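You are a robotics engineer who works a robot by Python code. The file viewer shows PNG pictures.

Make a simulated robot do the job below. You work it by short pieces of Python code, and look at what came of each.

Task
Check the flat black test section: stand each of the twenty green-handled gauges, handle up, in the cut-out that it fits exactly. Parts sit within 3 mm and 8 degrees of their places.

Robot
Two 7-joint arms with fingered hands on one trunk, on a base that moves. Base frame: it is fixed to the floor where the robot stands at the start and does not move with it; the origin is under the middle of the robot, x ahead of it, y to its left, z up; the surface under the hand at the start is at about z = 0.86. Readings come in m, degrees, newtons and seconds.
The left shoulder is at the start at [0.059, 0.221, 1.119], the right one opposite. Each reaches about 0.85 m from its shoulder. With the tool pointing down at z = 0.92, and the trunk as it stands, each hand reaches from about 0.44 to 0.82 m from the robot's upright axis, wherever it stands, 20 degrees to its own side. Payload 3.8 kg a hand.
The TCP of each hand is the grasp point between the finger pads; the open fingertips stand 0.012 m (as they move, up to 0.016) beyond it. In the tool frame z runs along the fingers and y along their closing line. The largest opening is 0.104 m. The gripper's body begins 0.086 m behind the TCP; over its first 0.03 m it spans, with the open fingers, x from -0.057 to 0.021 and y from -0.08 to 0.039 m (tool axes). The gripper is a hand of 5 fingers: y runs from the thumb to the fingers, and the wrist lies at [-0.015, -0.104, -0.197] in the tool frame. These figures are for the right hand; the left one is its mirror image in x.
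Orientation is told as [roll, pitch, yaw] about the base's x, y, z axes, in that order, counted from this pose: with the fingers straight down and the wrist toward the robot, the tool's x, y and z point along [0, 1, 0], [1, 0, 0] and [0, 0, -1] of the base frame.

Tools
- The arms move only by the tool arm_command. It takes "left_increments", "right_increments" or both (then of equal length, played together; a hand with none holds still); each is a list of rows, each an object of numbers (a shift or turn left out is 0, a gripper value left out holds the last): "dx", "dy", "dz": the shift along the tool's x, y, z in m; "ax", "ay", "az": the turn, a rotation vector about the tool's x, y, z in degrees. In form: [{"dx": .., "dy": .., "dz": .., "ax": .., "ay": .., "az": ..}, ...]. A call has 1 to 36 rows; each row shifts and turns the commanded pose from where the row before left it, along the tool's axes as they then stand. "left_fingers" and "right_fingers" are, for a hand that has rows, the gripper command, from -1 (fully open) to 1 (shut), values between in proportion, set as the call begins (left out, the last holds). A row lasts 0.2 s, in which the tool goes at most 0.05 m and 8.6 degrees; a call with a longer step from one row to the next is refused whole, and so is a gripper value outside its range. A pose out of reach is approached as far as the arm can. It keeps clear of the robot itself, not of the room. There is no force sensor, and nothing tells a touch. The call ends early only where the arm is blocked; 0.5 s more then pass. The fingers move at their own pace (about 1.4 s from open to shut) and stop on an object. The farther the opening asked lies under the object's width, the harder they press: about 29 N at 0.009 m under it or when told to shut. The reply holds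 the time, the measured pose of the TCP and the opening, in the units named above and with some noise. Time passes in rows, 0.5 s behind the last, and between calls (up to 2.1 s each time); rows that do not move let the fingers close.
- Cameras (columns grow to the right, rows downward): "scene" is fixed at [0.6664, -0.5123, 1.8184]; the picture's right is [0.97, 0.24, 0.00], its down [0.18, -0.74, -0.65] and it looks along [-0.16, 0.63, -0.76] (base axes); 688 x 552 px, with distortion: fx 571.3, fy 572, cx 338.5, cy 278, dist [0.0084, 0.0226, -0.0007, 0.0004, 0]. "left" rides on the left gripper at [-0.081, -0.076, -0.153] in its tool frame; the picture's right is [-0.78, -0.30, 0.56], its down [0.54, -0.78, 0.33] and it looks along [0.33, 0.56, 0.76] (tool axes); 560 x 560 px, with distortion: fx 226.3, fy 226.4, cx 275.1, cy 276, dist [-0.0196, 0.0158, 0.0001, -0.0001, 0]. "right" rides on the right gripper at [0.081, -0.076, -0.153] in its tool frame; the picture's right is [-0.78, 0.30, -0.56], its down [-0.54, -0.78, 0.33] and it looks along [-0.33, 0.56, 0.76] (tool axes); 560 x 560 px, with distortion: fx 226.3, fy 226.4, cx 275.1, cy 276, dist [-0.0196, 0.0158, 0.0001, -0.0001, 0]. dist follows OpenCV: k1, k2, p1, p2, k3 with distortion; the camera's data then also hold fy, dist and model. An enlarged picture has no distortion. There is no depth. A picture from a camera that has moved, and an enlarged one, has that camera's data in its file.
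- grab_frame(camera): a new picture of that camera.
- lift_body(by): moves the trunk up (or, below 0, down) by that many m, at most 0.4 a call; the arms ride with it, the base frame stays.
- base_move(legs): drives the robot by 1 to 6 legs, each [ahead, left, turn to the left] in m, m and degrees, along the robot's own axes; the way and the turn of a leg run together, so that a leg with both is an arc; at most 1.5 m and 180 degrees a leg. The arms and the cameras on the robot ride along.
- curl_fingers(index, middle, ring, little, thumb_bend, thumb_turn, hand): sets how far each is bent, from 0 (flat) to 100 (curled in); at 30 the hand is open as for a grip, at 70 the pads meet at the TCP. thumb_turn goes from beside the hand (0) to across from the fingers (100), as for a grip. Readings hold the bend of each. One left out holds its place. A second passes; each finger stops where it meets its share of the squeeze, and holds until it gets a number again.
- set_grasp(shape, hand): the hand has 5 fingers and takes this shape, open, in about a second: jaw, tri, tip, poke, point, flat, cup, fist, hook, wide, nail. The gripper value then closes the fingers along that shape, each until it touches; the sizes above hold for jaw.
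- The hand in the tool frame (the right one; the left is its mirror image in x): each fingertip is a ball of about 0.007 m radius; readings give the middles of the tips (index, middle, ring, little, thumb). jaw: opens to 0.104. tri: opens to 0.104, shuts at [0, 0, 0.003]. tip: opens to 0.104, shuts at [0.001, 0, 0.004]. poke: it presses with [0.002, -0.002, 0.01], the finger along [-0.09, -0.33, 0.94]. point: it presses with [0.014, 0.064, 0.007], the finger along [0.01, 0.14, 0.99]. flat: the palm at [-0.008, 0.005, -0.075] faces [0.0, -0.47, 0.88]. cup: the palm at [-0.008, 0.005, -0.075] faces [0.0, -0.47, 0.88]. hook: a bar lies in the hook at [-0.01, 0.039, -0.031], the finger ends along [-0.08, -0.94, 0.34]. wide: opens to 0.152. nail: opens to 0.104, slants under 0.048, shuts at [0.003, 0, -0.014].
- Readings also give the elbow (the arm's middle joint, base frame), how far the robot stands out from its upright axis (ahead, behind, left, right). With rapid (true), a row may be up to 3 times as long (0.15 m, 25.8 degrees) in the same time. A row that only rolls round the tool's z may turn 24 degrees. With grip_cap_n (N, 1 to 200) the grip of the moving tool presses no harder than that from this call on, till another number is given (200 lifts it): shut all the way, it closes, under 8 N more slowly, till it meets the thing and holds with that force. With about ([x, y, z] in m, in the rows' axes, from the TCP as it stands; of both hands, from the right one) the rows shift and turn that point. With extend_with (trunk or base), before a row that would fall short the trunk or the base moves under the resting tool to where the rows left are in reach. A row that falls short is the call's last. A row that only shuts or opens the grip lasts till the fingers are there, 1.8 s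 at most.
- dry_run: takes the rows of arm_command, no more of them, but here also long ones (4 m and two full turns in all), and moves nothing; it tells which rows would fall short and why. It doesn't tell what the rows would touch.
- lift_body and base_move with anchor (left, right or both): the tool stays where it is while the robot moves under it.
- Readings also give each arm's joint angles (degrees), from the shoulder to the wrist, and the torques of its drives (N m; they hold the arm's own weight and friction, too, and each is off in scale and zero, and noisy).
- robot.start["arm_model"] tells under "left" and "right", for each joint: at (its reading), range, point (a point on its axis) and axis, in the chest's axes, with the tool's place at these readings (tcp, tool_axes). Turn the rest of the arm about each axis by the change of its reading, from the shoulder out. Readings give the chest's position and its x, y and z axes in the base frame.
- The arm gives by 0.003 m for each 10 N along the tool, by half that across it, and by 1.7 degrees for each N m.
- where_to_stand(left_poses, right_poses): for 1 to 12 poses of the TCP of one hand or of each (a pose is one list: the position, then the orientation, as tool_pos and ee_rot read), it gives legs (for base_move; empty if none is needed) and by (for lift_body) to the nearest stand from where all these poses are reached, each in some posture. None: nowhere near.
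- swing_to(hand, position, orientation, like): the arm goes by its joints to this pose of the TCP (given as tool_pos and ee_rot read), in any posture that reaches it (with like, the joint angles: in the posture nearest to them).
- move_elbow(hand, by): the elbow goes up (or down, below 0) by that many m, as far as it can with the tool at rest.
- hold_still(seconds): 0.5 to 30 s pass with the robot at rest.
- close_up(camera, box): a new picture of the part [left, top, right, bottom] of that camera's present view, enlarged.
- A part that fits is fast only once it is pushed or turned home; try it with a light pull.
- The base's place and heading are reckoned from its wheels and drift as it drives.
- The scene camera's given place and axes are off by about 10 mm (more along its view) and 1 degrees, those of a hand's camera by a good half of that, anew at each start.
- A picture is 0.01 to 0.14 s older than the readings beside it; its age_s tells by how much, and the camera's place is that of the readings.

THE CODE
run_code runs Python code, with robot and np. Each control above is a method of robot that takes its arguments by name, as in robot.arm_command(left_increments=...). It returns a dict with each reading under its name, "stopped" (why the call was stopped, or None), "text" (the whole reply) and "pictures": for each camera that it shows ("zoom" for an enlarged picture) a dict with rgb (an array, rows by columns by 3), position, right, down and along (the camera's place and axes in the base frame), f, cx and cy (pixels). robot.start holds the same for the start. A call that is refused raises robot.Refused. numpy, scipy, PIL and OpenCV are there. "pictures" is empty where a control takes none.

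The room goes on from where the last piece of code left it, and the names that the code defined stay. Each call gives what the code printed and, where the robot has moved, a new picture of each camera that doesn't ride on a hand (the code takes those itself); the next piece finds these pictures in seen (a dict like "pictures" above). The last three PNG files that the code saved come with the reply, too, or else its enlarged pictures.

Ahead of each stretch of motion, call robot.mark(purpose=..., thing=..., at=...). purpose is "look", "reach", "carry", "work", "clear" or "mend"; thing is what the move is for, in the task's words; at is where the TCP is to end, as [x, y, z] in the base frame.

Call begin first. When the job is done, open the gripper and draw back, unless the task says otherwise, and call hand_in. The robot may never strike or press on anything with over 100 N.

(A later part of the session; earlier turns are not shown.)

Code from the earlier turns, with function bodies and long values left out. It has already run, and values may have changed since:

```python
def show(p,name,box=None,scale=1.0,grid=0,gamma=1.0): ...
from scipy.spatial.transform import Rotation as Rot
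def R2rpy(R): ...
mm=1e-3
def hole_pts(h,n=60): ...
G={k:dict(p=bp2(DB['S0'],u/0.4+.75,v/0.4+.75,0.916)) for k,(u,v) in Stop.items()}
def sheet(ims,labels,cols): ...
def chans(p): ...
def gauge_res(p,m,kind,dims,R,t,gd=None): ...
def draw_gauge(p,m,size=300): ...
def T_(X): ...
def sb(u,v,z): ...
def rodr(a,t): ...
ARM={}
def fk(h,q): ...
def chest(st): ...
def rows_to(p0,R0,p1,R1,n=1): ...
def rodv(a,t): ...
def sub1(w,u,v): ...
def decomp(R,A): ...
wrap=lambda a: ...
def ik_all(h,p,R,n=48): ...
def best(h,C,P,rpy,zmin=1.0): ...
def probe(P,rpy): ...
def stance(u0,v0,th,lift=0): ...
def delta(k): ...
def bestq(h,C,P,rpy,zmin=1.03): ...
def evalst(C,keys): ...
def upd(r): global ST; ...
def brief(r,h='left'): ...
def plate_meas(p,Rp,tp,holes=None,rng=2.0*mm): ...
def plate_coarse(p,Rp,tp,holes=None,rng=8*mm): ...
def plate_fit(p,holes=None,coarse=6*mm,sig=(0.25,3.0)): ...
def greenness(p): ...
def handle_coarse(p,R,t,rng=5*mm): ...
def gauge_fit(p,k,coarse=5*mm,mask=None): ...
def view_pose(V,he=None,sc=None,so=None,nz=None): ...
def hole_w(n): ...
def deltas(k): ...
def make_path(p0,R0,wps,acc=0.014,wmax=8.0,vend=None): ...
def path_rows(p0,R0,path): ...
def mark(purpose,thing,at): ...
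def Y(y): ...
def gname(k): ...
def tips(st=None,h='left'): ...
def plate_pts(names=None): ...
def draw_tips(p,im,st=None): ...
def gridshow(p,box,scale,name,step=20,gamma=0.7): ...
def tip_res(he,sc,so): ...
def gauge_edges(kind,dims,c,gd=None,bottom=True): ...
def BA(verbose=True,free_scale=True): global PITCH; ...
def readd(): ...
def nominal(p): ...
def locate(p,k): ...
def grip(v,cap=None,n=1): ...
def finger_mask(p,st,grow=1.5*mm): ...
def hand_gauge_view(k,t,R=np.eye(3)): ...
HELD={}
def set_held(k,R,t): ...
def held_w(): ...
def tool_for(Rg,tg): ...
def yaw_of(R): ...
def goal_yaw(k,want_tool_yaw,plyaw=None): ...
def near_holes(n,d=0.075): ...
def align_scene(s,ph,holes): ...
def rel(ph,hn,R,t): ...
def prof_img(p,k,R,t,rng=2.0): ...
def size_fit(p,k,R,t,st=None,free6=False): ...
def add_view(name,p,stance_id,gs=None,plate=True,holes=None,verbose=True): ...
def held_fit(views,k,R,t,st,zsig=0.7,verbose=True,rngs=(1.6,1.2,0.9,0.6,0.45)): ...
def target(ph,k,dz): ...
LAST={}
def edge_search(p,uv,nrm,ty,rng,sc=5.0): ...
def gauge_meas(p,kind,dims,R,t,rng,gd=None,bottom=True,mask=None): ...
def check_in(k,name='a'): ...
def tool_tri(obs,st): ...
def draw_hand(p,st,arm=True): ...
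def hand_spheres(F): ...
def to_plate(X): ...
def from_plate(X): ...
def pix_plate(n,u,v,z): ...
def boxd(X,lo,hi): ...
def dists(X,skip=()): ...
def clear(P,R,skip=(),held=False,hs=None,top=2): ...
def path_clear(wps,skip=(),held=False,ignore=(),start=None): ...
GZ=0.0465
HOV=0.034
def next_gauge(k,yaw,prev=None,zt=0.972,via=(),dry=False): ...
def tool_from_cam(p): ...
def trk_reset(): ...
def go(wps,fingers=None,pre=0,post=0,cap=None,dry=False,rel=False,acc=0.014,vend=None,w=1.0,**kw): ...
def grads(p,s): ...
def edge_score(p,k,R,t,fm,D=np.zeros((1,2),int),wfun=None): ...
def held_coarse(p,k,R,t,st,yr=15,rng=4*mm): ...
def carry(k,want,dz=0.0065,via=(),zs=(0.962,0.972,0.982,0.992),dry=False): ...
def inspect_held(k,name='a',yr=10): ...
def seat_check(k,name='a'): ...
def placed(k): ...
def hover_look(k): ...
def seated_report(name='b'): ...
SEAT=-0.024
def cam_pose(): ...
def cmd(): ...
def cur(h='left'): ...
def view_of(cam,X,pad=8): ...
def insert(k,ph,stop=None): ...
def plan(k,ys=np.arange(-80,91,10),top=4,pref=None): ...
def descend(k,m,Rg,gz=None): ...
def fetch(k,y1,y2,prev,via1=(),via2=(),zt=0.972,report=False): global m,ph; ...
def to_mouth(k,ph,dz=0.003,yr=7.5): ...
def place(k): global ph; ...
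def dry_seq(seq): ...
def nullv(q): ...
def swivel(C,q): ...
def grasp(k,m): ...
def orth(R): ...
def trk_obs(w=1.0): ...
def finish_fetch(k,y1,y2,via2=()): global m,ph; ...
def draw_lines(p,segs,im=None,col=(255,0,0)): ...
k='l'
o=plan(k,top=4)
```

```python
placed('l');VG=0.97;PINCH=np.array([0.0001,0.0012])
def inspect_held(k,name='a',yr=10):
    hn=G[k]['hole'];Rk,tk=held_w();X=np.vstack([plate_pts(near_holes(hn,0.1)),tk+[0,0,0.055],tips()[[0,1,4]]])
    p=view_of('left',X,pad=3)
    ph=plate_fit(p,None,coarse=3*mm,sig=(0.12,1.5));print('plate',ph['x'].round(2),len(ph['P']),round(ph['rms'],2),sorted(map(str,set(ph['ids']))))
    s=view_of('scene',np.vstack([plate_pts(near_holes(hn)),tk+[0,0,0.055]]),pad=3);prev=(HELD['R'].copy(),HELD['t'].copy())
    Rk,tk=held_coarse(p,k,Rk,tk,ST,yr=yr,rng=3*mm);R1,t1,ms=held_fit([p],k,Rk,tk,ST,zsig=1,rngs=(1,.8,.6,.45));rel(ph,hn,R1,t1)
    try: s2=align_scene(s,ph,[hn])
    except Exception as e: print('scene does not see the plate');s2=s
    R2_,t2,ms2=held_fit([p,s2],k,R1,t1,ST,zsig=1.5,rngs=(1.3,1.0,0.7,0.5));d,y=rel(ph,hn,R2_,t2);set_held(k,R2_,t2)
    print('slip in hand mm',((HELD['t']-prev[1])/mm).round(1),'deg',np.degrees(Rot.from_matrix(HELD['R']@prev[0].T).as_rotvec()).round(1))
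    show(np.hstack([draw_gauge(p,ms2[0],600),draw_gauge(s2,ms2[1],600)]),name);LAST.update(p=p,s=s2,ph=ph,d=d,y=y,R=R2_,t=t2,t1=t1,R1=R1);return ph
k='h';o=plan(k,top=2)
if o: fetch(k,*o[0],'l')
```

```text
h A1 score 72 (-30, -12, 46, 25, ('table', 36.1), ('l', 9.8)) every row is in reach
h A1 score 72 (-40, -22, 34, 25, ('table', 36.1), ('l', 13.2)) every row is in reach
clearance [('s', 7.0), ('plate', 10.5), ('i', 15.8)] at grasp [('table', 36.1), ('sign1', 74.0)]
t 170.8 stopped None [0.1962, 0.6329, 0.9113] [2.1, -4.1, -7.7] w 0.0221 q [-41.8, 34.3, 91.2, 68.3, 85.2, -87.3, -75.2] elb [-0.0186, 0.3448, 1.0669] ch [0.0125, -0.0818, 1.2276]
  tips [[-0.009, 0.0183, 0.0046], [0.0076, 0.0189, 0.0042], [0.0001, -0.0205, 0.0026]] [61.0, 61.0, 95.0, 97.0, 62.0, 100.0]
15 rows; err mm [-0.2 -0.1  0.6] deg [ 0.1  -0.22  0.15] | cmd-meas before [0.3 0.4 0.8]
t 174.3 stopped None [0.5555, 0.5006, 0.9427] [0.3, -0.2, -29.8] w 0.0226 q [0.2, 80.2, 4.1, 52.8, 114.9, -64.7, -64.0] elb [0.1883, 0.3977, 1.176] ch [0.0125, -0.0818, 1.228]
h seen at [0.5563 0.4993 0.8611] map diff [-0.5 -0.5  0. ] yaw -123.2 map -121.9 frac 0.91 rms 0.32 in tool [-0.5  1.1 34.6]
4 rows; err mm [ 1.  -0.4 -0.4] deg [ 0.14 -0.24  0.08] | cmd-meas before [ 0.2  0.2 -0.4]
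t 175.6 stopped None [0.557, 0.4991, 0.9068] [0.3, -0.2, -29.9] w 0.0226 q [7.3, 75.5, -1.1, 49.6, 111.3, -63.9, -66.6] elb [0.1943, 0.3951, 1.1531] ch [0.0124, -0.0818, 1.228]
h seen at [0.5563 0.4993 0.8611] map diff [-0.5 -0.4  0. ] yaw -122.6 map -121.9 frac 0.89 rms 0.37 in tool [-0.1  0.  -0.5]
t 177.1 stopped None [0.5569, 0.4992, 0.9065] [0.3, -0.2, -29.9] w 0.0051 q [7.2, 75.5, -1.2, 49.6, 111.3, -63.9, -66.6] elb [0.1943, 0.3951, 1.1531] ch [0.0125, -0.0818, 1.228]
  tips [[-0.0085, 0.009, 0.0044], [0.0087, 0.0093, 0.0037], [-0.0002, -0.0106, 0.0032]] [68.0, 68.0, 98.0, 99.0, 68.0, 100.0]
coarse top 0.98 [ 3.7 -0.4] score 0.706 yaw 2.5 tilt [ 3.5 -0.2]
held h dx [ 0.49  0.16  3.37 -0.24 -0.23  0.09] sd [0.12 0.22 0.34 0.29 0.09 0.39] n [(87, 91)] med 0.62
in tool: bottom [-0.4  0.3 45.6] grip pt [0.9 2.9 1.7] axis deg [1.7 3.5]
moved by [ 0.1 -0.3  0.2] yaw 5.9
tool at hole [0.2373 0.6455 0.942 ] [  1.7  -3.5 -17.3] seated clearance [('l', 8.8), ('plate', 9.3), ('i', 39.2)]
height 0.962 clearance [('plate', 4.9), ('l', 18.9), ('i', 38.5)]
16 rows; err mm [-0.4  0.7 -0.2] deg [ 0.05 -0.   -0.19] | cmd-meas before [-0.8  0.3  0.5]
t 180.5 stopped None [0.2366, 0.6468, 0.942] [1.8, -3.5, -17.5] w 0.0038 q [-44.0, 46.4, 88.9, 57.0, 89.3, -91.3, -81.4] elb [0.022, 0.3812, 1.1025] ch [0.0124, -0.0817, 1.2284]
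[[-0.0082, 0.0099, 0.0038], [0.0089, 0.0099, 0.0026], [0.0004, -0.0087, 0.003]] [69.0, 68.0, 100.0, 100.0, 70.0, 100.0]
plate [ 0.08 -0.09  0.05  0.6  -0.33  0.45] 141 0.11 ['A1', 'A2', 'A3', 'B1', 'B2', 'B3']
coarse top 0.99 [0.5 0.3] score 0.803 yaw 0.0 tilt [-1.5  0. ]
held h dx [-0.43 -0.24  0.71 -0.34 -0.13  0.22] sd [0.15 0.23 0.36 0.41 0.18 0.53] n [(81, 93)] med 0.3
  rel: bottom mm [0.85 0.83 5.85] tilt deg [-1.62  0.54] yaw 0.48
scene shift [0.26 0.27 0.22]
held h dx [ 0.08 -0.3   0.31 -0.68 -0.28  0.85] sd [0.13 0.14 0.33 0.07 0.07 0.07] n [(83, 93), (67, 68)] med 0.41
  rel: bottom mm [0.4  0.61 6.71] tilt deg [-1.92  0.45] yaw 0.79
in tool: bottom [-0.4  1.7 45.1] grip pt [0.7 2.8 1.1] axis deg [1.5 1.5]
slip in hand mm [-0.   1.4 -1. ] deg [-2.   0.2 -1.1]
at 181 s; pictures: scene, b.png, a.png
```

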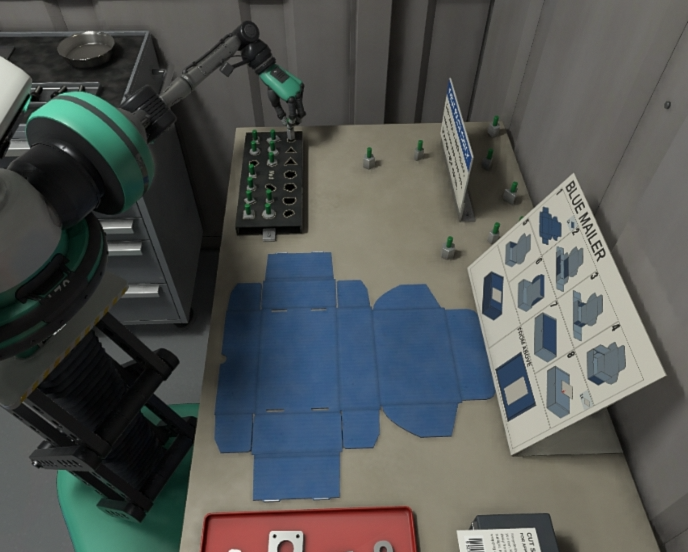

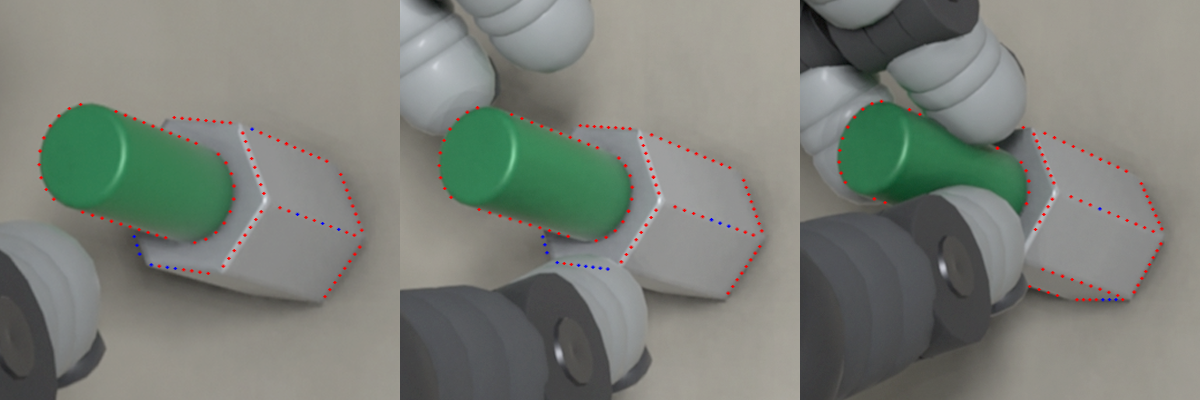

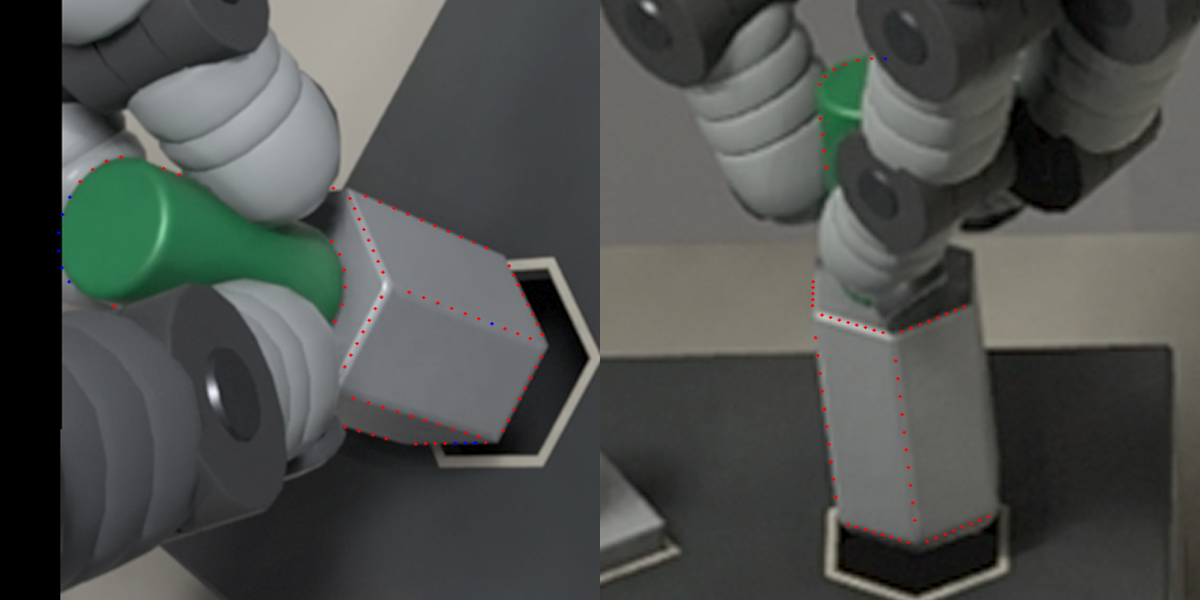

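```python
z=place(k)
print(z)
```

```text
2 rows; err mm [0.2 0.2 0.2] deg [-0.09 -0.07  0.17] | cmd-meas before [ 0.4 -0.7  0.1]
t 181.2 stopped None [0.2384, 0.6471, 0.9383] [1.4, -1.6, -18.1] w 0.0037 q [-44.2, 47.0, 87.8, 57.3, 88.4, -91.2, -80.8] elb [0.0208, 0.3816, 1.1067] ch [0.0126, -0.0816, 1.2284]
[[-0.0082, 0.0099, 0.0038], [0.0089, 0.0099, 0.0026], [0.0004, -0.0087, 0.003]] [69.0, 68.0, 100.0, 100.0, 70.0, 100.0]
plate [ 0.04 -0.09 -0.04 -0.03 -0.48  0.05] 140 0.11 ['A1', 'A2', 'A3', 'B1', 'B2', 'B3']
coarse top 0.98 [ 0.2 -0.2] score 0.778 yaw -2.5 tilt [-0.4 -0.5]
held h dx [-0.69  0.18  2.2   0.09  0.22 -0.49] sd [0.13 0.23 0.38 0.35 0.17 0.48] n [(86, 96)] med 0.26
  rel: bottom mm [1.14 0.37 3.23] tilt deg [-0.13  0.25] yaw -0.03
scene shift [-0.17 -0.19 -0.16]
held h dx [ 0.08 -0.21  0.24 -0.37 -0.17  0.47] sd [0.12 0.14 0.33 0.06 0.06 0.07] n [(88, 96), (71, 72)] med 0.43
  rel: bottom mm [0.92 0.26 3.69] tilt deg [-0.34  0.17] yaw 0.21
in tool: bottom [-0.4  2.  45.1] grip pt [0.7 2.8 1.1] axis deg [1.4 1.1]
slip in hand mm [0.  0.3 0. ] deg [-0.3  0.1  0. ]
8 rows; err mm [ 0.2 -0.7  0.5] deg [ 0.23  0.12 -0.16] | cmd-meas before [ 0.2 -0.8 -0.1]
t 183.0 stopped None [0.2385, 0.6451, 0.9111] [1.6, -0.9, -18.4] w 0.0038 q [-42.2, 46.2, 84.6, 55.7, 87.5, -89.1, -83.5] elb [0.0252, 0.3782, 1.0992] ch [0.0124, -0.0816, 1.2285]
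[[-0.0082, 0.0099, 0.0038], [0.0089, 0.0099, 0.0026], [0.0004, -0.0087, 0.003]] [69.0, 68.0, 100.0, 100.0, 70.0, 100.0]
depth by handle top: -24.7 mm (seat -24.0) score 0.72 | by arm -24.6 plate seen
-0.024749999999999994
at 183 s; pictures: scene, b.png, a.png
```

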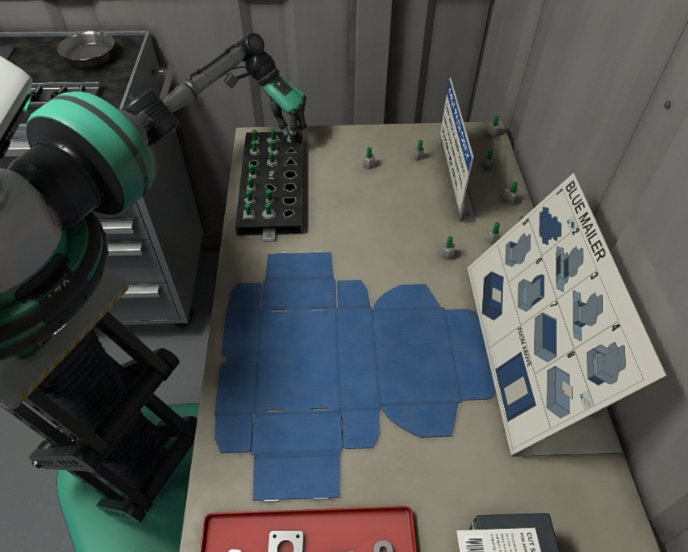

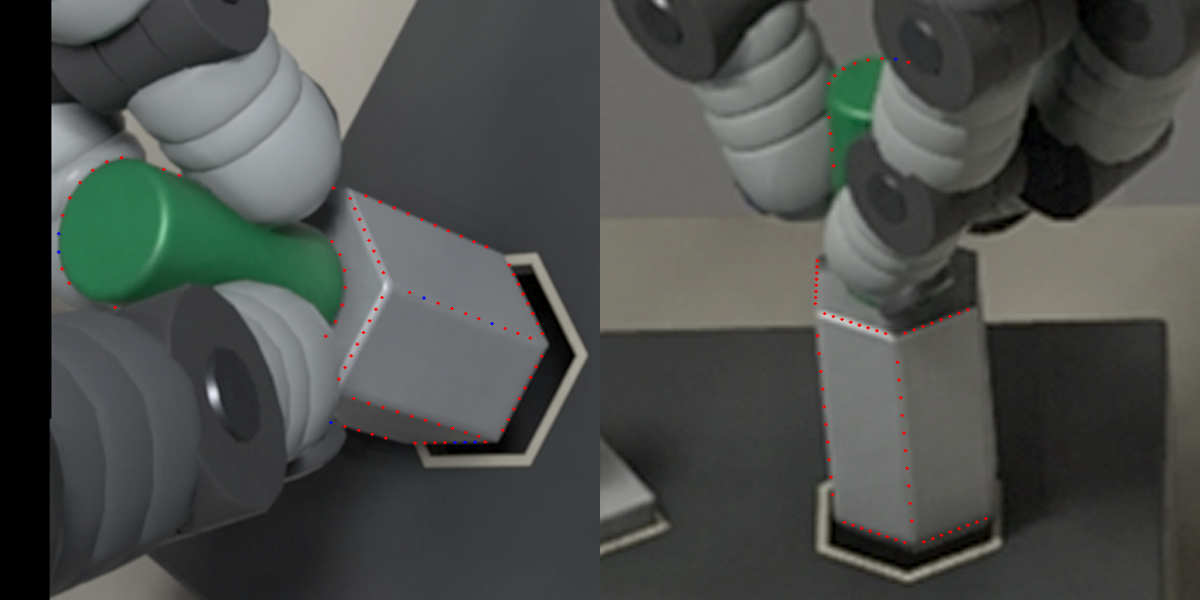

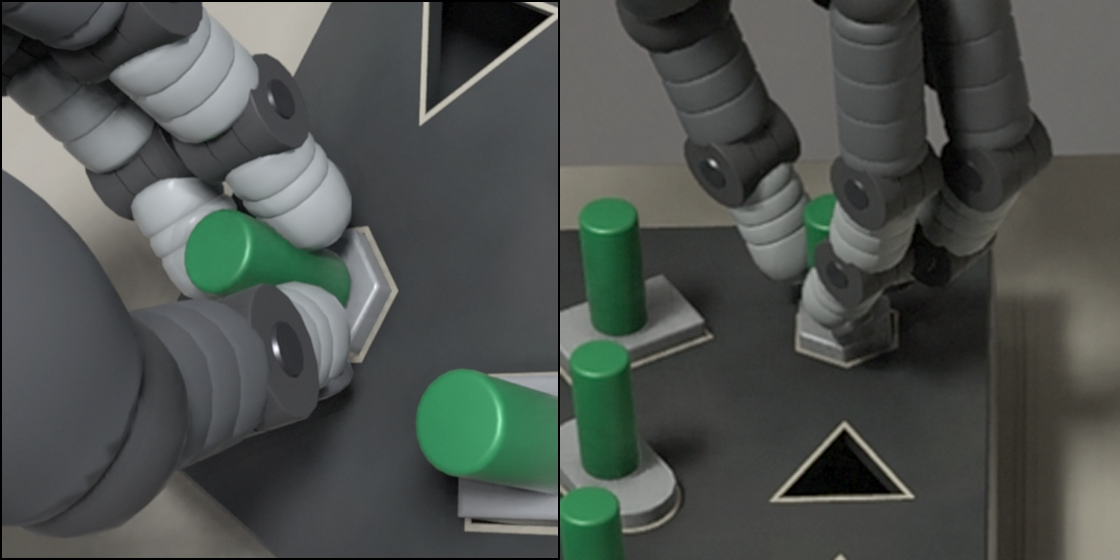

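```python
placed('h')
import inspect
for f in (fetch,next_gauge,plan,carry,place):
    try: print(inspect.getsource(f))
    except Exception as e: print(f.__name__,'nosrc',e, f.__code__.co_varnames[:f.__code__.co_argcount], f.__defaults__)
for kk in G:
    g=G[kk]; print(kk,g['kind'],np.round(g['dims'],4) if g.get('dims') is not None else None,g['hole'],np.round(g['p'],4),round(np.degrees(g['yaw']),1),g.get('placed'),g.get('moved'))
k='m';o=plan(k,top=3);print(o)
k='c';o=plan(k,top=3);print(o)
```

```text
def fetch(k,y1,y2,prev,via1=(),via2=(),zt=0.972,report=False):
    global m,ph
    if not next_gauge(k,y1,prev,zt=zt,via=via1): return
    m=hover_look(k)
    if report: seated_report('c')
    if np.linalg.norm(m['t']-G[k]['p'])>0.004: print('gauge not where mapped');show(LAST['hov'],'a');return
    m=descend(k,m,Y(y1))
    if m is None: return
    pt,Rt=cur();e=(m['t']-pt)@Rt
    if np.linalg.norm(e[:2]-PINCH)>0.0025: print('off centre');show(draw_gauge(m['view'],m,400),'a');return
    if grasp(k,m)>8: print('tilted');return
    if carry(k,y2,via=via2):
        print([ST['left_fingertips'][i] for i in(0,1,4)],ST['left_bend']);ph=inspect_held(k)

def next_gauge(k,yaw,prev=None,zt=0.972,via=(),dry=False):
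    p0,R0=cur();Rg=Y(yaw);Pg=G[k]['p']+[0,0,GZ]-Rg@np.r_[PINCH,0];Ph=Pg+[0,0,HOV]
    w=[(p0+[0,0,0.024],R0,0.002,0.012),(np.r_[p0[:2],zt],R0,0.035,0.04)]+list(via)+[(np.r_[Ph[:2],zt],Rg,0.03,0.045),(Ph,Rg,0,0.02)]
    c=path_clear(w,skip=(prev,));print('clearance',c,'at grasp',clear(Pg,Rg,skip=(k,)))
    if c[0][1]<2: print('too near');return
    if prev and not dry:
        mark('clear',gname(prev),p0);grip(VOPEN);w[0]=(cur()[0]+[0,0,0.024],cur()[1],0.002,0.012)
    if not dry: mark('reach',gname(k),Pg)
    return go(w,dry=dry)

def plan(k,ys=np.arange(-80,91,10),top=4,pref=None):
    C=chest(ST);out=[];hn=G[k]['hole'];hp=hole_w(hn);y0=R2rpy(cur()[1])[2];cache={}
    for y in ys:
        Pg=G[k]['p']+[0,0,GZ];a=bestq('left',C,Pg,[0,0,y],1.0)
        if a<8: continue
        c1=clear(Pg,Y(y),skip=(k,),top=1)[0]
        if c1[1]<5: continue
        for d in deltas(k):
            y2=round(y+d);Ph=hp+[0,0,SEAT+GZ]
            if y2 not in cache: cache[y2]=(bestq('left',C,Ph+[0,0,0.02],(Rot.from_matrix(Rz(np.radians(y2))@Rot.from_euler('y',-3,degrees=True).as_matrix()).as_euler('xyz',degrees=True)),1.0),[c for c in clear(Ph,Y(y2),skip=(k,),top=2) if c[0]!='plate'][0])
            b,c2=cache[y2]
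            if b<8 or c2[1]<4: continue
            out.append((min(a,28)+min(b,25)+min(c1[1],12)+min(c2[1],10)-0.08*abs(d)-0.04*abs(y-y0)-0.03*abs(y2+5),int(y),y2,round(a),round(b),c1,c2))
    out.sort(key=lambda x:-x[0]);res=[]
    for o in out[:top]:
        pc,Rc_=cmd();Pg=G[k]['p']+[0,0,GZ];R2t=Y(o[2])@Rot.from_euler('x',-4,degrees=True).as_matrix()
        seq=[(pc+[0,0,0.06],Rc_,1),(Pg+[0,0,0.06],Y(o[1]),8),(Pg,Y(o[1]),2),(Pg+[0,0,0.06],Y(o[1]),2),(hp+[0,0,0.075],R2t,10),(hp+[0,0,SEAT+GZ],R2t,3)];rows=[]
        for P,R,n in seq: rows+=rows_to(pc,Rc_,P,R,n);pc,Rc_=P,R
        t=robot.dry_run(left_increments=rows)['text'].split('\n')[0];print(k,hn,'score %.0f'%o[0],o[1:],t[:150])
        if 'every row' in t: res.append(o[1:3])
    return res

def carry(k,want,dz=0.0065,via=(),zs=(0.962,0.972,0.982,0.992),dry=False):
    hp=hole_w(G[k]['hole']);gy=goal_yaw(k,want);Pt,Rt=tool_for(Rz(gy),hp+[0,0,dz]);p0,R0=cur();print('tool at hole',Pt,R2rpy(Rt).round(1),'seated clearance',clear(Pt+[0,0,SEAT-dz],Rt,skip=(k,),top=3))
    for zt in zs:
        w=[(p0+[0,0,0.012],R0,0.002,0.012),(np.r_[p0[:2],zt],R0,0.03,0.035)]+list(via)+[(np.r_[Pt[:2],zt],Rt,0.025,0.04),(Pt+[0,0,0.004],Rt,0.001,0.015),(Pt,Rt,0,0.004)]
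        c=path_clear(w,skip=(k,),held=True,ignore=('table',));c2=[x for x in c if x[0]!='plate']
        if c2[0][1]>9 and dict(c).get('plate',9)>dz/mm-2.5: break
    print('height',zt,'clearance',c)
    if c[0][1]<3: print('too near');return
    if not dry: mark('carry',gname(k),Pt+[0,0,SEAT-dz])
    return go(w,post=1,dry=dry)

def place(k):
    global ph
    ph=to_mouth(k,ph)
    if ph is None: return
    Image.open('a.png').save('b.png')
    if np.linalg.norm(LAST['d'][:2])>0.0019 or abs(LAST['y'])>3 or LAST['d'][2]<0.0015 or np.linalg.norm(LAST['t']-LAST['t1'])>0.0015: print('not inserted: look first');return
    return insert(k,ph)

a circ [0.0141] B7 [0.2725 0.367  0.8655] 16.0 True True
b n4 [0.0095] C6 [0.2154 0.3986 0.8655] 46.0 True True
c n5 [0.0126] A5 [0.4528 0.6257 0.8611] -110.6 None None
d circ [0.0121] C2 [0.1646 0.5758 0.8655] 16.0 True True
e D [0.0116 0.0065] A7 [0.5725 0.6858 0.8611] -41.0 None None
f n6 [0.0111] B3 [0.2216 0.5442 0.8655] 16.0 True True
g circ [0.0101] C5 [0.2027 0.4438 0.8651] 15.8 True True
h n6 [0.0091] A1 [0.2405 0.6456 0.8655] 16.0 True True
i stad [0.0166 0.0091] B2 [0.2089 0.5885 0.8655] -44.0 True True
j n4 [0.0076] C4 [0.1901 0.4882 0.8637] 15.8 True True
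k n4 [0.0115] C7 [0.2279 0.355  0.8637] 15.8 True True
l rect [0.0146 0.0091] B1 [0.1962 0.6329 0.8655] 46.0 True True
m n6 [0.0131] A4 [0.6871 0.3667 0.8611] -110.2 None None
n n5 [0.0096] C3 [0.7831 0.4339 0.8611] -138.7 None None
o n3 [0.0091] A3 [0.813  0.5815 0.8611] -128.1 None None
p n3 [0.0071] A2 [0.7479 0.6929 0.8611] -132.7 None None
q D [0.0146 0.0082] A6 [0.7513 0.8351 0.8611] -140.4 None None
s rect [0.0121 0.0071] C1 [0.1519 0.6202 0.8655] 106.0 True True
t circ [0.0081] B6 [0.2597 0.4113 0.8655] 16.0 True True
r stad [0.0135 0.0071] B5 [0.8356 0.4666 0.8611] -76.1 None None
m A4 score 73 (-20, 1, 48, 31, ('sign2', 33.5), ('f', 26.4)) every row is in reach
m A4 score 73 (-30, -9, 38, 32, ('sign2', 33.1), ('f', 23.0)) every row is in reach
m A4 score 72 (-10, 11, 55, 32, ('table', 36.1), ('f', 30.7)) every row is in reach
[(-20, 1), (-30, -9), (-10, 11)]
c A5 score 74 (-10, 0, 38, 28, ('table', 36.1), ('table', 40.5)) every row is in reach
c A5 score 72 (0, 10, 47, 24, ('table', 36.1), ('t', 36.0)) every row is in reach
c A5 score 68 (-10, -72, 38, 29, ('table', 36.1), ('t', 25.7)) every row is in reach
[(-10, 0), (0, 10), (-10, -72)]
at 183 s; pictures: scene
```

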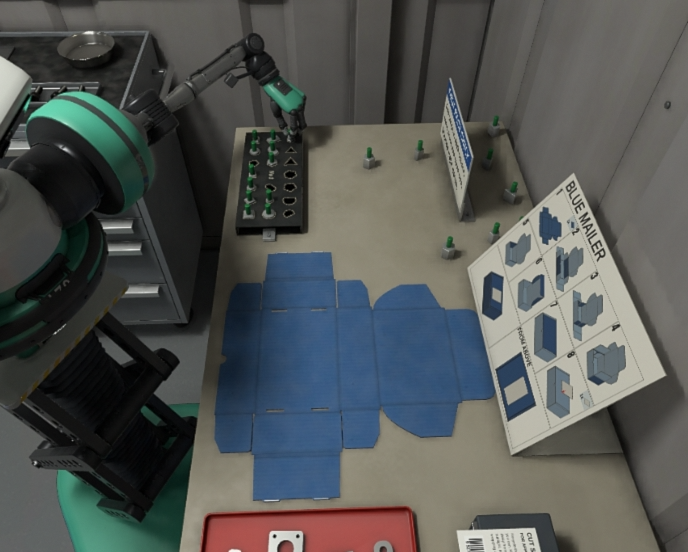

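```python
k='m';fetch(k,-20,1,'h',report=True)
```

```text
clearance [('plate', 8.8), ('l', 9.1), ('m', 19.2)] at grasp [('sign2', 34.6), ('table', 36.1)]
t 184.7 stopped None [0.238, 0.6447, 0.9109] [1.6, -0.9, -18.4] w 0.0215 q [-42.2, 46.1, 84.6, 55.8, 87.5, -89.1, -83.5] elb [0.0252, 0.3782, 1.0992] ch [0.0123, -0.0818, 1.2284]
  tips [[-0.0087, 0.0186, 0.004], [0.0085, 0.0185, 0.0045], [0.0001, -0.0191, 0.0034]] [61.0, 61.0, 96.0, 97.0, 63.0, 100.0]
18 rows; err mm [-0.2 -1.6 -0.2] deg [0.14 0.03 0.16] | cmd-meas before [ 0.2  0.2 -0.5]
t 188.8 stopped None [0.6863, 0.3647, 0.9412] [0.2, 0.0, -19.7] w 0.0215 q [-63.8, 115.4, 33.0, 55.4, 148.5, -36.5, -45.9] elb [0.2941, 0.3438, 1.2574] ch [0.0143, -0.083, 1.2264]
m seen at [0.6862 0.368  0.8611] map diff [-0.9  1.3  0. ] yaw -110.0 map -110.2 frac 0.89 rms 0.31 in tool [ 2.5 -0.3 33.8]
seated depths {'a:B7': (-23.7, 0.86), 'b:C6': (-23.4, 0.89), 'd:C2': (-23.6, 0.8), 'f:B3': (-23.5, 0.86), 'g:C5': (-23.5, 0.87), 'h:A1': (-23.4, 0.83), 'i:B2': (-24.0, 0.83), 'j:C4': (-22.6, 0.76), 'k:C7': (-23.6, 0.87), 'l:B1': (-23.9, 0.83), 's:C1': (-23.6, 0.83), 't:B6': (-22.9, 0.82)}
4 rows; DRY: left hand would fall short: row 4 (row 4: joint 1, 5 at its end (1 is at the shoulder); short by 0.007 m and 0.0 degrees; another posture of the arm reaches the last pose; with extend_with the robot looks for a place from which the rows are in reach)
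at 189 s; pictures: scene, c.png
```

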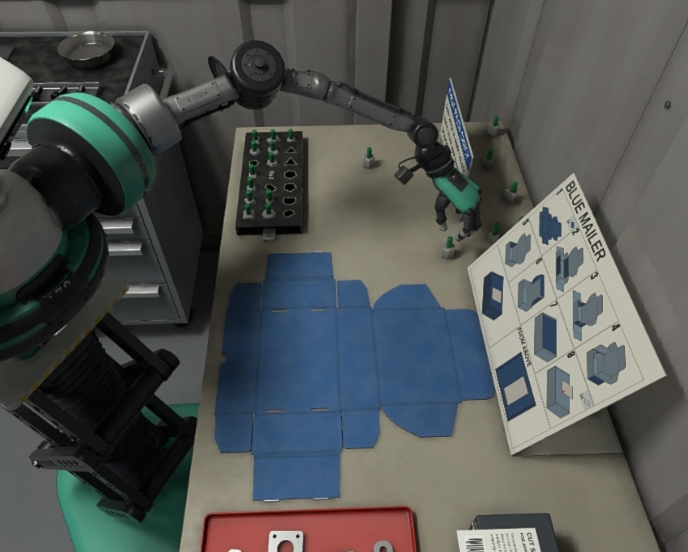

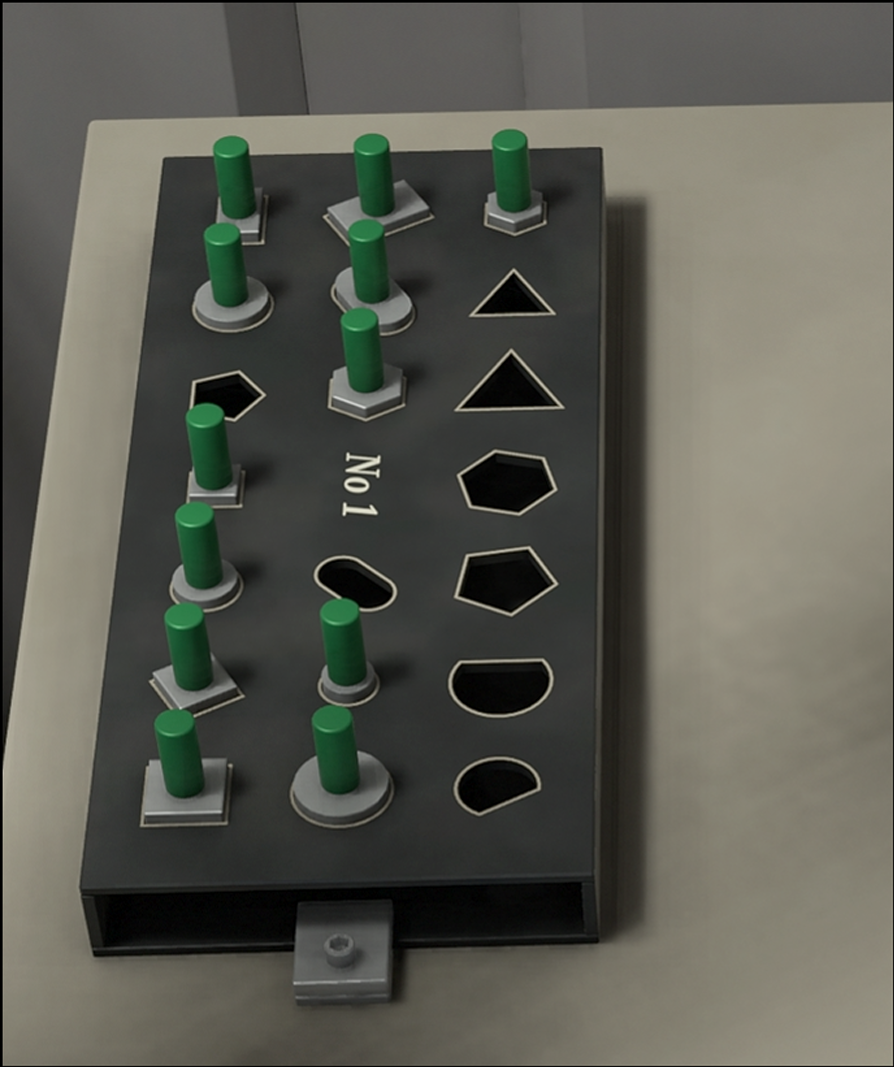

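```python
print(np.degrees(ARM['left']['lim']).round(0))
C=chest(ST)
for dz in (HOV,0):
    P=G['m']['p']+[0,0,GZ+dz];R=Y(-20)
    Q,E,mg=ik_all('left',C[0].T@(P-C[1]),C[0].T@R,48);Ew=E@C[0].T+C[1]
    print('dz',dz)
    for q,e,g in zip(Q,Ew,mg):
        if e[2]>1.0: print(np.degrees(q).round(0),e.round(3),round(g))
```

```text
2.] [0.29  0.302 1.087] 30
[  42.   50.    0.   54. -121.   71.  143.] [0.284 0.313 1.095] 29
[  42.   54.   -6.   54. -114.   69.  145.] [0.28  0.324 1.105] 27
[  43.   57.  -14.   54. -108.   66.  146.] [0.276 0.333 1.116] 26
[  45.   61.  -22.   54. -102.   62.  147.] [0.274 0.341 1.128] 25
[ 49.  64. -32.  54. -95.  59. 148.] [0.272 0.348 1.141] 24
[ 54.  67. -43.  54. -89.  56. 148.] [0.271 0.353 1.155] 24
[ 61.  69. -57.  54. -82.  53. 148.] [0.272 0.356 1.169] 24
[ 71.  71. -72.  54. -74.  50. 147.] [0.273 0.358 1.184] 25
[ 82.  71. -89.  54. -66.  47. 145.] [0.275 0.359 1.199] 27
[  93.   71. -106.   54.  -58.   44.  143.] [0.279 0.357 1.213] 29
[ 102.   69. -121.   54.  -49.   41.  140.] [0.283 0.354 1.227] 26
[ 110.   67. -135.   54.  -40.   39.  137.] [0.288 0.35  1.24 ] 12
[ 115.   64. -147.   54.  -30.   37.  133.] [0.294 0.344 1.253] 0
[115.  30. 146.  54.  71.  49.  91.] [0.367 0.231 1.288] 1
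[112.  28. 140.  54.  79.  52.  89.] [0.373 0.219 1.282] 7
[110.  25. 135.  54.  86.  55.  89.] [0.378 0.208 1.274] 12
[107.  22. 129.  54.  93.  58.  89.] [0.382 0.198 1.264] 18
[104.  20. 124.  54.  99.  61.  89.] [0.386 0.188 1.253] 23
[100.  18. 119.  54. 106.  64.  90.] [0.389 0.18  1.241] 28
[ 97.  17. 113.  54. 112.  67.  91.] [0.39  0.174 1.227] 34
[ 94.  16. 107.  54. 118.  70.  93.] [0.391 0.168 1.214] 39
[ 90.  15. 102.  54. 124.  73.  94.] [0.391 0.165 1.199] 38
[ 86.  14.  96.  54. 131.  76.  96.] [0.389 0.163 1.184] 33
[ 83.  14.  90.  54. 137.  78.  99.] [0.387 0.163 1.17 ] 27
[ 79.  14.  85.  54. 143.  80. 101.] [0.383 0.164 1.155] 21
[ 75.  15.  79.  54. 150.  82. 104.] [0.379 0.167 1.141] 14
[ 72.  16.  73.  54. 156.  83. 107.] [0.374 0.172 1.128] 8
[ 68.  17.  68.  54. 162.  84. 110.] [0.368 0.178 1.116] 2
[  50.   30.   35.   54. -159.   84.  129.] [0.325 0.239 1.073] 5
[  48.   33.   30.   54. -152.   82.  132.] [0.317 0.252 1.072] 12
[  46.   36.   24.   54. -146.   81.  134.] [0.309 0.265 1.073] 18
[  44.   40.   19.   54. -139.   79.  137.] [0.302 0.278 1.076] 25
[  43.   43.   13.   54. -133.   77.  139.] [0.296 0.29  1.08 ] 31
[-65. 116.  33.  54. 150. -37. -48.] [0.294 0.344 1.253] 1
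[-61. 119.  23.  54. 161. -36. -52.] [0.3   0.336 1.264] 3
[ -57.  133.   -6.   54. -154.  -37.  -74.] [0.33  0.294 1.293] 9
[ -58.  137.  -12.   54. -144.  -38.  -79.] [0.338 0.282 1.296] 8
[ -59.  140.  -18.   54. -134.  -40.  -82.] [0.345 0.269 1.297] 7
[ -61.  143.  -23.   54. -125.  -43.  -85.] [0.353 0.256 1.296] 4
[ -63.  147.  -29.   54. -117.  -46.  -88.] [0.36  0.244 1.293] 0
[-65. 116.  33.  54. -30.  37. 133.] [0.294 0.344 1.253] 1
[-61. 119.  23.  54. -19.  36. 128.] [0.3   0.336 1.264] 5
[-59. 122.  15.  54.  -8.  35. 122.] [0.307 0.327 1.273] 7
[-58. 126.   7.  54.   3.  35. 117.] [0.314 0.317 1.282] 8
[-57. 129.   0.  54.  15.  36. 111.] [0.322 0.306 1.288] 9
[-57. 133.  -6.  54.  26.  37. 106.] [0.33  0.294 1.293] 9
[-58. 137. -12.  54.  36.  38. 101.] [0.338 0.282 1.296] 8
[-59. 140. -18.  54.  46.  40.  98.] [0.345 0.269 1.297] 7
[-61. 143. -23.  54.  55.  43.  95.] [0.353 0.256 1.296] 4
[-63. 147. -29.  54.  63.  46.  92.] [0.36  0.244 1.293] 0
dz 0
[ 41.  44.   8.  51.  52. -71. -42.] [0.29  0.294 1.077] 44
[ 40.  48.   2.  51.  58. -68. -40.] [0.285 0.305 1.084] 47
[ 41.  51.  -5.  51.  64. -66. -38.] [0.281 0.315 1.093] 49
[ 41.  54. -12.  51.  71. -63. -37.] [0.278 0.324 1.103] 49
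[ 43.  58. -20.  51.  77. -60. -36.] [0.276 0.333 1.114] 49
[ 46.  61. -29.  51.  84. -57. -35.] [0.275 0.339 1.126] 49
[ 50.  64. -40.  51.  90. -54. -35.] [0.274 0.345 1.139] 49
[ 56.  66. -51.  51.  97. -51. -35.] [0.275 0.349 1.152] 49
[ 63.  68. -65.  51. 105. -48. -36.] [0.277 0.352 1.165] 49
[ 72.  69. -80.  51. 113. -45. -37.] [0.28  0.353 1.179] 49
[ 81.  69. -95.  51. 121. -42. -39.] [0.283 0.352 1.192] 43
[  90.   68. -110.   51.  130.  -40.  -42.] [0.288 0.35  1.205] 34
[  98.   67. -124.   51.  139.  -38.  -45.] [0.293 0.346 1.217] 23
[ 104.   64. -137.   51.  149.  -36.  -50.] [0.299 0.341 1.229] 10
[ 108.   30.  145.   51. -101.  -49.  -92.] [0.373 0.227 1.259] 2
[105.  27. 139.  51. -94. -52. -92.] [0.378 0.216 1.252] 8
[103.  25. 134.  51. -87. -55. -92.] [0.382 0.206 1.244] 13
[100.  22. 128.  51. -81. -58. -92.] [0.385 0.197 1.234] 19
[ 97.  20. 122.  51. -74. -61. -91.] [0.387 0.189 1.223] 25
[ 94.  19. 117.  51. -68. -64. -90.] [0.388 0.182 1.211] 30
[ 91.  17. 111.  51. -61. -67. -89.] [0.388 0.177 1.198] 36
[ 87.  16. 105.  51. -55. -70. -87.] [0.388 0.173 1.185] 39
[ 84.  16. 100.  51. -49. -72. -85.] [0.386 0.17  1.171] 39
[ 80.  15.  94.  51. -43. -74. -83.] [0.383 0.169 1.158] 38
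[ 77.  15.  88.  51. -37. -76. -80.] [0.38  0.17  1.144] 38
[ 73.  15.  82.  51. -30. -78. -78.] [0.375 0.172 1.131] 37
[ 70.  16.  77.  51. -24. -79. -75.] [0.37  0.176 1.119] 36
[ 66.  17.  71.  51. -18. -80. -72.] [0.364 0.181 1.108] 35
[ 63.  18.  65.  51. -11. -81. -69.] [0.358 0.187 1.097] 34
[ 60.  20.  60.  51.  -5. -81. -66.] [0.351 0.195 1.088] 34
[ 57.  22.  54.  51.   2. -81. -63.] [0.344 0.204 1.08 ] 34
[ 54.  24.  48.  51.   8. -81. -60.] [0.337 0.214 1.074] 34
[ 51.  26.  43.  51.  14. -81. -57.] [0.329 0.224 1.069] 34
[ 49.  29.  37.  51.  21. -80. -54.] [0.322 0.236 1.066] 35
[ 47.  32.  32.  51.  27. -79. -51.] [0.314 0.247 1.065] 36
[ 45.  35.  26.  51.  33. -77. -48.] [0.308 0.259 1.065] 38
[ 43.  38.  20.  51.  40. -75. -46.] [0.301 0.271 1.067] 40
[ 42.  41.  14.  51.  46. -73. -44.] [0.295 0.283 1.071] 42
[  41.   44.    8.   51. -128.   71.  138.] [0.29  0.294 1.077] 34
[  40.   48.    2.   51. -122.   68.  140.] [0.285 0.305 1.084] 32
[  41.   51.   -5.   51. -116.   66.  142.] [0.281 0.315 1.093] 30
[  41.   54.  -12.   51. -109.   63.  143.] [0.278 0.324 1.103] 29
[  43.   58.  -20.   51. -103.   60.  144.] [0.276 0.333 1.114] 28
[ 46.  61. -29.  51. -96.  57. 145.] [0.275 0.339 1.126] 27
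[ 50.  64. -40.  51. -90.  54. 145.] [0.274 0.345 1.139] 27
[ 56.  66. -51.  51. -83.  51. 145.] [0.275 0.349 1.152] 27
[ 63.  68. -65.  51. -75.  48. 144.] [0.277 0.352 1.165] 28
[ 72.  69. -80.  51. -67.  45. 143.] [0.28  0.353 1.179] 29
[ 81.  69. -95.  51. -59.  42. 141.] [0.283 0.352 1.192] 31
[  90.   68. -110.   51.  -50.   40.  138.] [0.288 0.35  1.205] 34
[  98.   67. -124.   51.  -41.   38.  135.] [0.293 0.346 1.217] 23
[ 104.   64. -137.   51.  -31.   36.  130.] [0.299 0.341 1.229] 10
[108.  30. 145.  51.  79.  49.  88.] [0.373 0.227 1.259] 2
[105.  27. 139.  51.  86.  52.  88.] [0.378 0.216 1.252] 8
[103.  25. 134.  51.  93.  55.  88.] [0.382 0.206 1.244] 13
[100.  22. 128.  51.  99.  58.  88.] [0.385 0.197 1.234] 19
[ 97.  20. 122.  51. 106.  61.  89.] [0.387 0.189 1.223] 25
[ 94.  19. 117.  51. 112.  64.  90.] [0.388 0.182 1.211] 30
[ 91.  17. 111.  51. 119.  67.  91.] [0.388 0.177 1.198] 36
[ 87.  16. 105.  51. 125.  70.  93.] [0.388 0.173 1.185] 39
[ 84.  16. 100.  51. 131.  72.  95.] [0.386 0.17  1.171] 33
[ 80.  15.  94.  51. 137.  74.  97.] [0.383 0.169 1.158] 27
[ 77.  15.  88.  51. 143.  76. 100.] [0.38  0.17  1.144] 21
[ 73.  15.  82.  51. 150.  78. 102.] [0.375 0.172 1.131] 14
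[ 70.  16.  77.  51. 156.  79. 105.] [0.37  0.176 1.119] 8
[ 66.  17.  71.  51. 162.  80. 108.] [0.364 0.181 1.108] 2
[  49.   29.   37.   51. -159.   80.  126.] [0.322 0.236 1.066] 5
[  47.   32.   32.   51. -153.   79.  129.] [0.314 0.247 1.065] 11
[  45.   35.   26.   51. -147.   77.  132.] [0.308 0.259 1.065] 17
[  43.   38.   20.   51. -140.   75.  134.] [0.301 0.271 1.067] 24
[  42.   41.   14.   51. -134.   73.  136.] [0.295 0.283 1.071] 30
[ -64.  131.    0.   51. -155.  -35.  -75.] [0.334 0.297 1.268] 2
[ -65.  135.   -6.   51. -144.  -37.  -80.] [0.341 0.286 1.271] 1
[ -66.  138.  -12.   51. -135.  -39.  -84.] [0.348 0.274 1.272] 0
[-66. 124.  15.  51.   3.  34. 115.] [0.319 0.318 1.256] 0
[-65. 128.   7.  51.  14.  34. 110.] [0.326 0.308 1.263] 1
[-64. 131.   0.  51.  25.  35. 105.] [0.334 0.297 1.268] 2
[-65. 135.  -6.  51.  36.  37. 100.] [0.341 0.286 1.271] 1
[-66. 138. -12.  51.  45.  39.  96.] [0.348 0.274 1.272] 0
at 189 s; pictures: none, as the robot has not moved
```

```python
print({kk:ST[kk] for kk in ST if kk not in('pictures','text')}.keys())
print(ST['text'])
C=chest(ST);th=-12.4
def stance_b(x,y,th,lift): return stance(x,y,th,lift)
print(C[1],stance(0.0254,-0.088,th,0.1)[1], R2rpy(C[0]) if False else Rot.from_matrix(C[0]).as_euler('xyz',degrees=True))
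for lift in (0.1,0.08,0.06,0.04,0.02,0):
    Cn=stance(0.0254,-0.088,th,lift);C1=stance(0.0254,-0.088,th,0.1);Cc=(Cn[0]@C1[0].T@C[0],C[1]+Cn[1]-C1[1])
    out=[]
    for P,R in ((G['m']['p']+[0,0,GZ],Y(-20)),(G['m']['p']+[0,0,GZ+0.06],Y(-20))):
        Q,E,mg=ik_all('left',Cc[0].T@(P-Cc[1]),Cc[0].T@R,96);ok=(Q[:,1]>np.radians(95))&(Q[:,4]>np.radians(90))
        out.append((round(mg[ok].max()),np.degrees(Q[ok][mg[ok].argmax()]).round(0).tolist()) if ok.any() else None)
    print(lift,out,[round(bestq('left',Cc,hole_w(n)+[0,0,SEAT+GZ],[0,0,0],1.0)) for n in('A4','A5')],round(bestq('left',Cc,G['c']['p']+[0,0,GZ],[0,0,-10],1.0)))
```

```text
dict_keys(['stopped', 't', 'left_tool_pos', 'left_ee_rot', 'left_width', 'left_shape', 'left_bend', 'left_fingertips', 'left_joint angles', 'left_joint torques', 'left_elbow', 'right_tool_pos', 'right_ee_rot', 'right_width', 'right_shape', 'right_bend', 'right_fingertips', 'right_joint angles', 'right_joint torques', 'right_elbow', "left joints allow a turn about the tool's z of", 'trunk travel left (down, up)', 'robot x, y, heading', 'stands out', 'chest position', 'chest axes'])
t: 188.8
left_tool_pos: [0.6863, 0.3647, 0.9412]
left_ee_rot: [0.2, 0.0, -19.7]
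left_width: 0.0215
left_shape: tri
left_bend: [61.0, 61.0, 95.0, 97.0, 63.0, 100.0]
left_fingertips: [[-0.0087, 0.0186, 0.004], [0.0085, 0.0185, 0.0045], [0.0255, -0.0067, -0.0555], [0.0358, -0.0091, -0.0619], [0.0001, -0.0191, 0.0034]]
left_joint angles: [-63.8, 115.4, 33.0, 55.4, 148.5, -36.5, -45.9]
left_joint torques: [13.02, 4.77, 6.27, -3.11, 0.36, 0.44, 0.09]
left_elbow: [0.2941, 0.3438, 1.2574]
right_tool_pos: [0.3509, -0.6364, 1.2691]
right_ee_rot: [15.1, -5.1, -47.6]
right_width: 0.1039
right_shape: jaw
right_bend: [30.0, 30.0, 30.0, 30.0, 30.0, 97.0]
right_fingertips: [[0.0057, 0.0584, 0.0034], [-0.0108, 0.0591, 0.0041], [-0.0282, 0.0592, 0.0002], [-0.0435, 0.0573, -0.0188], [0.0005, -0.0581, 0.0017]]
right_joint angles: [38.8, 104.2, -5.2, 105.5, -91.8, 76.8, -127.9]
right_joint torques: [6.06, 8.88, 7.15, -1.71, -0.49, -0.91, 0.09]
right_elbow: [-0.0697, -0.5798, 1.3014]
left joints allow a turn about the tool's z of: [0.0, -50.0]
trunk travel left (down, up): [-0.299, 0.157]
robot x, y, heading: [0.0254, -0.088, -12.4]
stands out: [0.608, 0.359, 0.663, 0.571]
chest position: [0.0143, -0.083, 1.2264]
chest axes: [[0.974, -0.2163, -0.0678], [0.2168, 0.9762, 0.0], [0.0662, -0.0147, 0.9977]]
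[ 0.0143 -0.083   1.2264] [ 0.026  -0.0881  1.226 ] [ -0.       3.8879 -12.521 ]
0.1 [None, (9, [-57.0, 116.0, 27.0, 56.0, 151.0, -39.0, -46.0])] [35, 30] 38
0.08 [(2, [-64.0, 117.0, 29.0, 54.0, 156.0, -35.0, -51.0]), (15, [-51.0, 115.0, 24.0, 58.0, 148.0, -40.0, -43.0])] [32, 28] 41
0.06 [(10, [-56.0, 115.0, 25.0, 58.0, 153.0, -36.0, -48.0]), (20, [-45.0, 115.0, 22.0, 60.0, 144.0, -42.0, -41.0])] [31, 27] 40
0.04 [(15, [-49.0, 114.0, 22.0, 60.0, 149.0, -37.0, -45.0]), (25, [-41.0, 112.0, 25.0, 61.0, 137.0, -45.0, -37.0])] [30, 26] 39
0.02 [(22, [-44.0, 111.0, 24.0, 62.0, 140.0, -40.0, -40.0]), (30, [-35.0, 111.0, 24.0, 63.0, 134.0, -47.0, -35.0])] [29, 17] 38
0 [(27, [-37.0, 111.0, 21.0, 64.0, 137.0, -42.0, -38.0]), (33, [-33.0, 109.0, 28.0, 64.0, 127.0, -51.0, -31.0])] [16, 16] 37
at 189 s; pictures: none, as the robot has not moved
```

```python
mark('reach',gname('m'),G['m']['p']+[0,0,GZ])
r=upd(robot.lift_body(by=-0.045,anchor='left'));brief(r);trk_reset();print(ST['trunk travel left (down, up)'])
k='m';finish_fetch(k,-20,1)
```

```text
t 190.2 stopped None [0.6854, 0.3656, 0.9426] [0.2, -0.1, -19.7] w 0.0215 q [-47.4, 112.0, 26.7, 61.5, 139.6, -40.0, -39.1] elb [0.2807, 0.3576, 1.2276] ch [0.025, -0.0845, 1.1816]
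[-0.254, 0.202]
m seen at [0.6857 0.3665 0.8611] map diff [-1.3 -0.2  0. ] yaw -109.9 map -110.2 frac 0.87 rms 0.31 in tool [ 1.4 -0.3 33.9]
4 rows; err mm [-0.6 -0.2  0.4] deg [ 0.23 -0.06 -0.25] | cmd-meas before [ 0.  0. -0.]
t 191.4 stopped None [0.6848, 0.3668, 0.908] [0.3, 0.0, -20.3] w 0.0215 q [-54.7, 112.0, 30.0, 60.0, 143.5, -37.2, -43.5] elb [0.2856, 0.3548, 1.2122] ch [0.0251, -0.0845, 1.1816]
m seen at [0.6857 0.367  0.8611] map diff [-1.4  0.3  0. ] yaw -109.9 map -110.2 frac 0.85 rms 0.36 in tool [0.9 1.5 0.4]
t 192.7 stopped None [0.6844, 0.3667, 0.908] [0.3, 0.0, -20.3] w 0.0042 q [-54.7, 112.0, 30.0, 60.0, 143.4, -37.2, -43.5] elb [0.2856, 0.3548, 1.2122] ch [0.025, -0.0846, 1.1816]
  tips [[-0.0093, 0.0078, 0.0035], [0.0092, 0.0095, 0.0043], [0.0003, -0.0116, 0.0026]] [69.0, 68.0, 96.0, 97.0, 68.0, 100.0]
coarse top 0.98 [0.5 0.5] score 0.672 yaw -2.5 tilt [0.9 0.3]
held m dx [ 0.32 -0.07  1.88 -0.42 -0.2   0.22] sd [0.14 0.19 0.3  0.22 0.12 0.33] n [(89, 94)] med 0.79
in tool: bottom [ 0.7  1.  46.7] grip pt [1.1 1.6 2.7] axis deg [0.5 0.7]
moved by [-0.6  0.2  0.2] yaw -0.6
tool at hole [0.2767 0.5114 0.9431] [ 0.5 -2.3  1.3] seated clearance [('plate', 10.8), ('f', 25.8), ('table', 40.8)]
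height 0.962 clearance [('plate', 4.9), ('sign2', 36.3), ('f', 38.0)]
18 rows; err mm [ 0.2  0.8 -0.7] deg [-0.34  0.12 -0.11] | cmd-meas before [ 0.6  0.1 -0.1]
t 196.5 stopped None [0.2771, 0.5123, 0.9429] [0.2, -2.2, 1.2] w 0.0022 q [-36.9, 23.5, 89.5, 109.4, 77.6, -88.8, -36.8] elb [-0.0288, 0.3026, 0.9902] ch [0.0255, -0.0847, 1.1823]
[[-0.0092, 0.0072, 0.0039], [0.008, 0.0107, 0.0048], [0.0004, -0.0096, 0.0026]] [69.0, 68.0, 100.0, 100.0, 69.0, 100.0]
plate [ 0.07 -0.12 -0.04 -0.72 -0.1  -0.43] 258 0.18 ['A2', 'A3', 'A4', 'A5', 'A6', 'B2', 'B3', 'B5', 'C3', 'C4']
coarse top 0.99 [ 0.3 -0.6] score 0.777 yaw 0.0 tilt [0.7 0.6]
held m dx [ 0.62  0.03  0.38  0.22  0.18 -0.3 ] sd [0.17 0.19 0.27 0.23 0.2  0.39] n [(89, 95)] med 0.26
  rel: bottom mm [0.81 0.45 5.86] tilt deg [0.8  0.04] yaw 0.3
scene shift [-0.66 -0.35 -0.11]
held m dx [ 0.    0.04  0.03 -0.09 -0.11  0.17] sd [0.15 0.12 0.24 0.06 0.08 0.09] n [(88, 95), (99, 103)] med 0.65
  rel: bottom mm [0.69 0.34 6.03] tilt deg [0.84 0.03] yaw 0.33
in tool: bottom [ 0.4 -0.  47.3] grip pt [0.5 2.2 3.3] axis deg [0.1 2.9]
slip in hand mm [-0.3 -0.1  0.1] deg [ 0.6  0.4 -0.4]
at 197 s; pictures: scene, b.png, a.png
```

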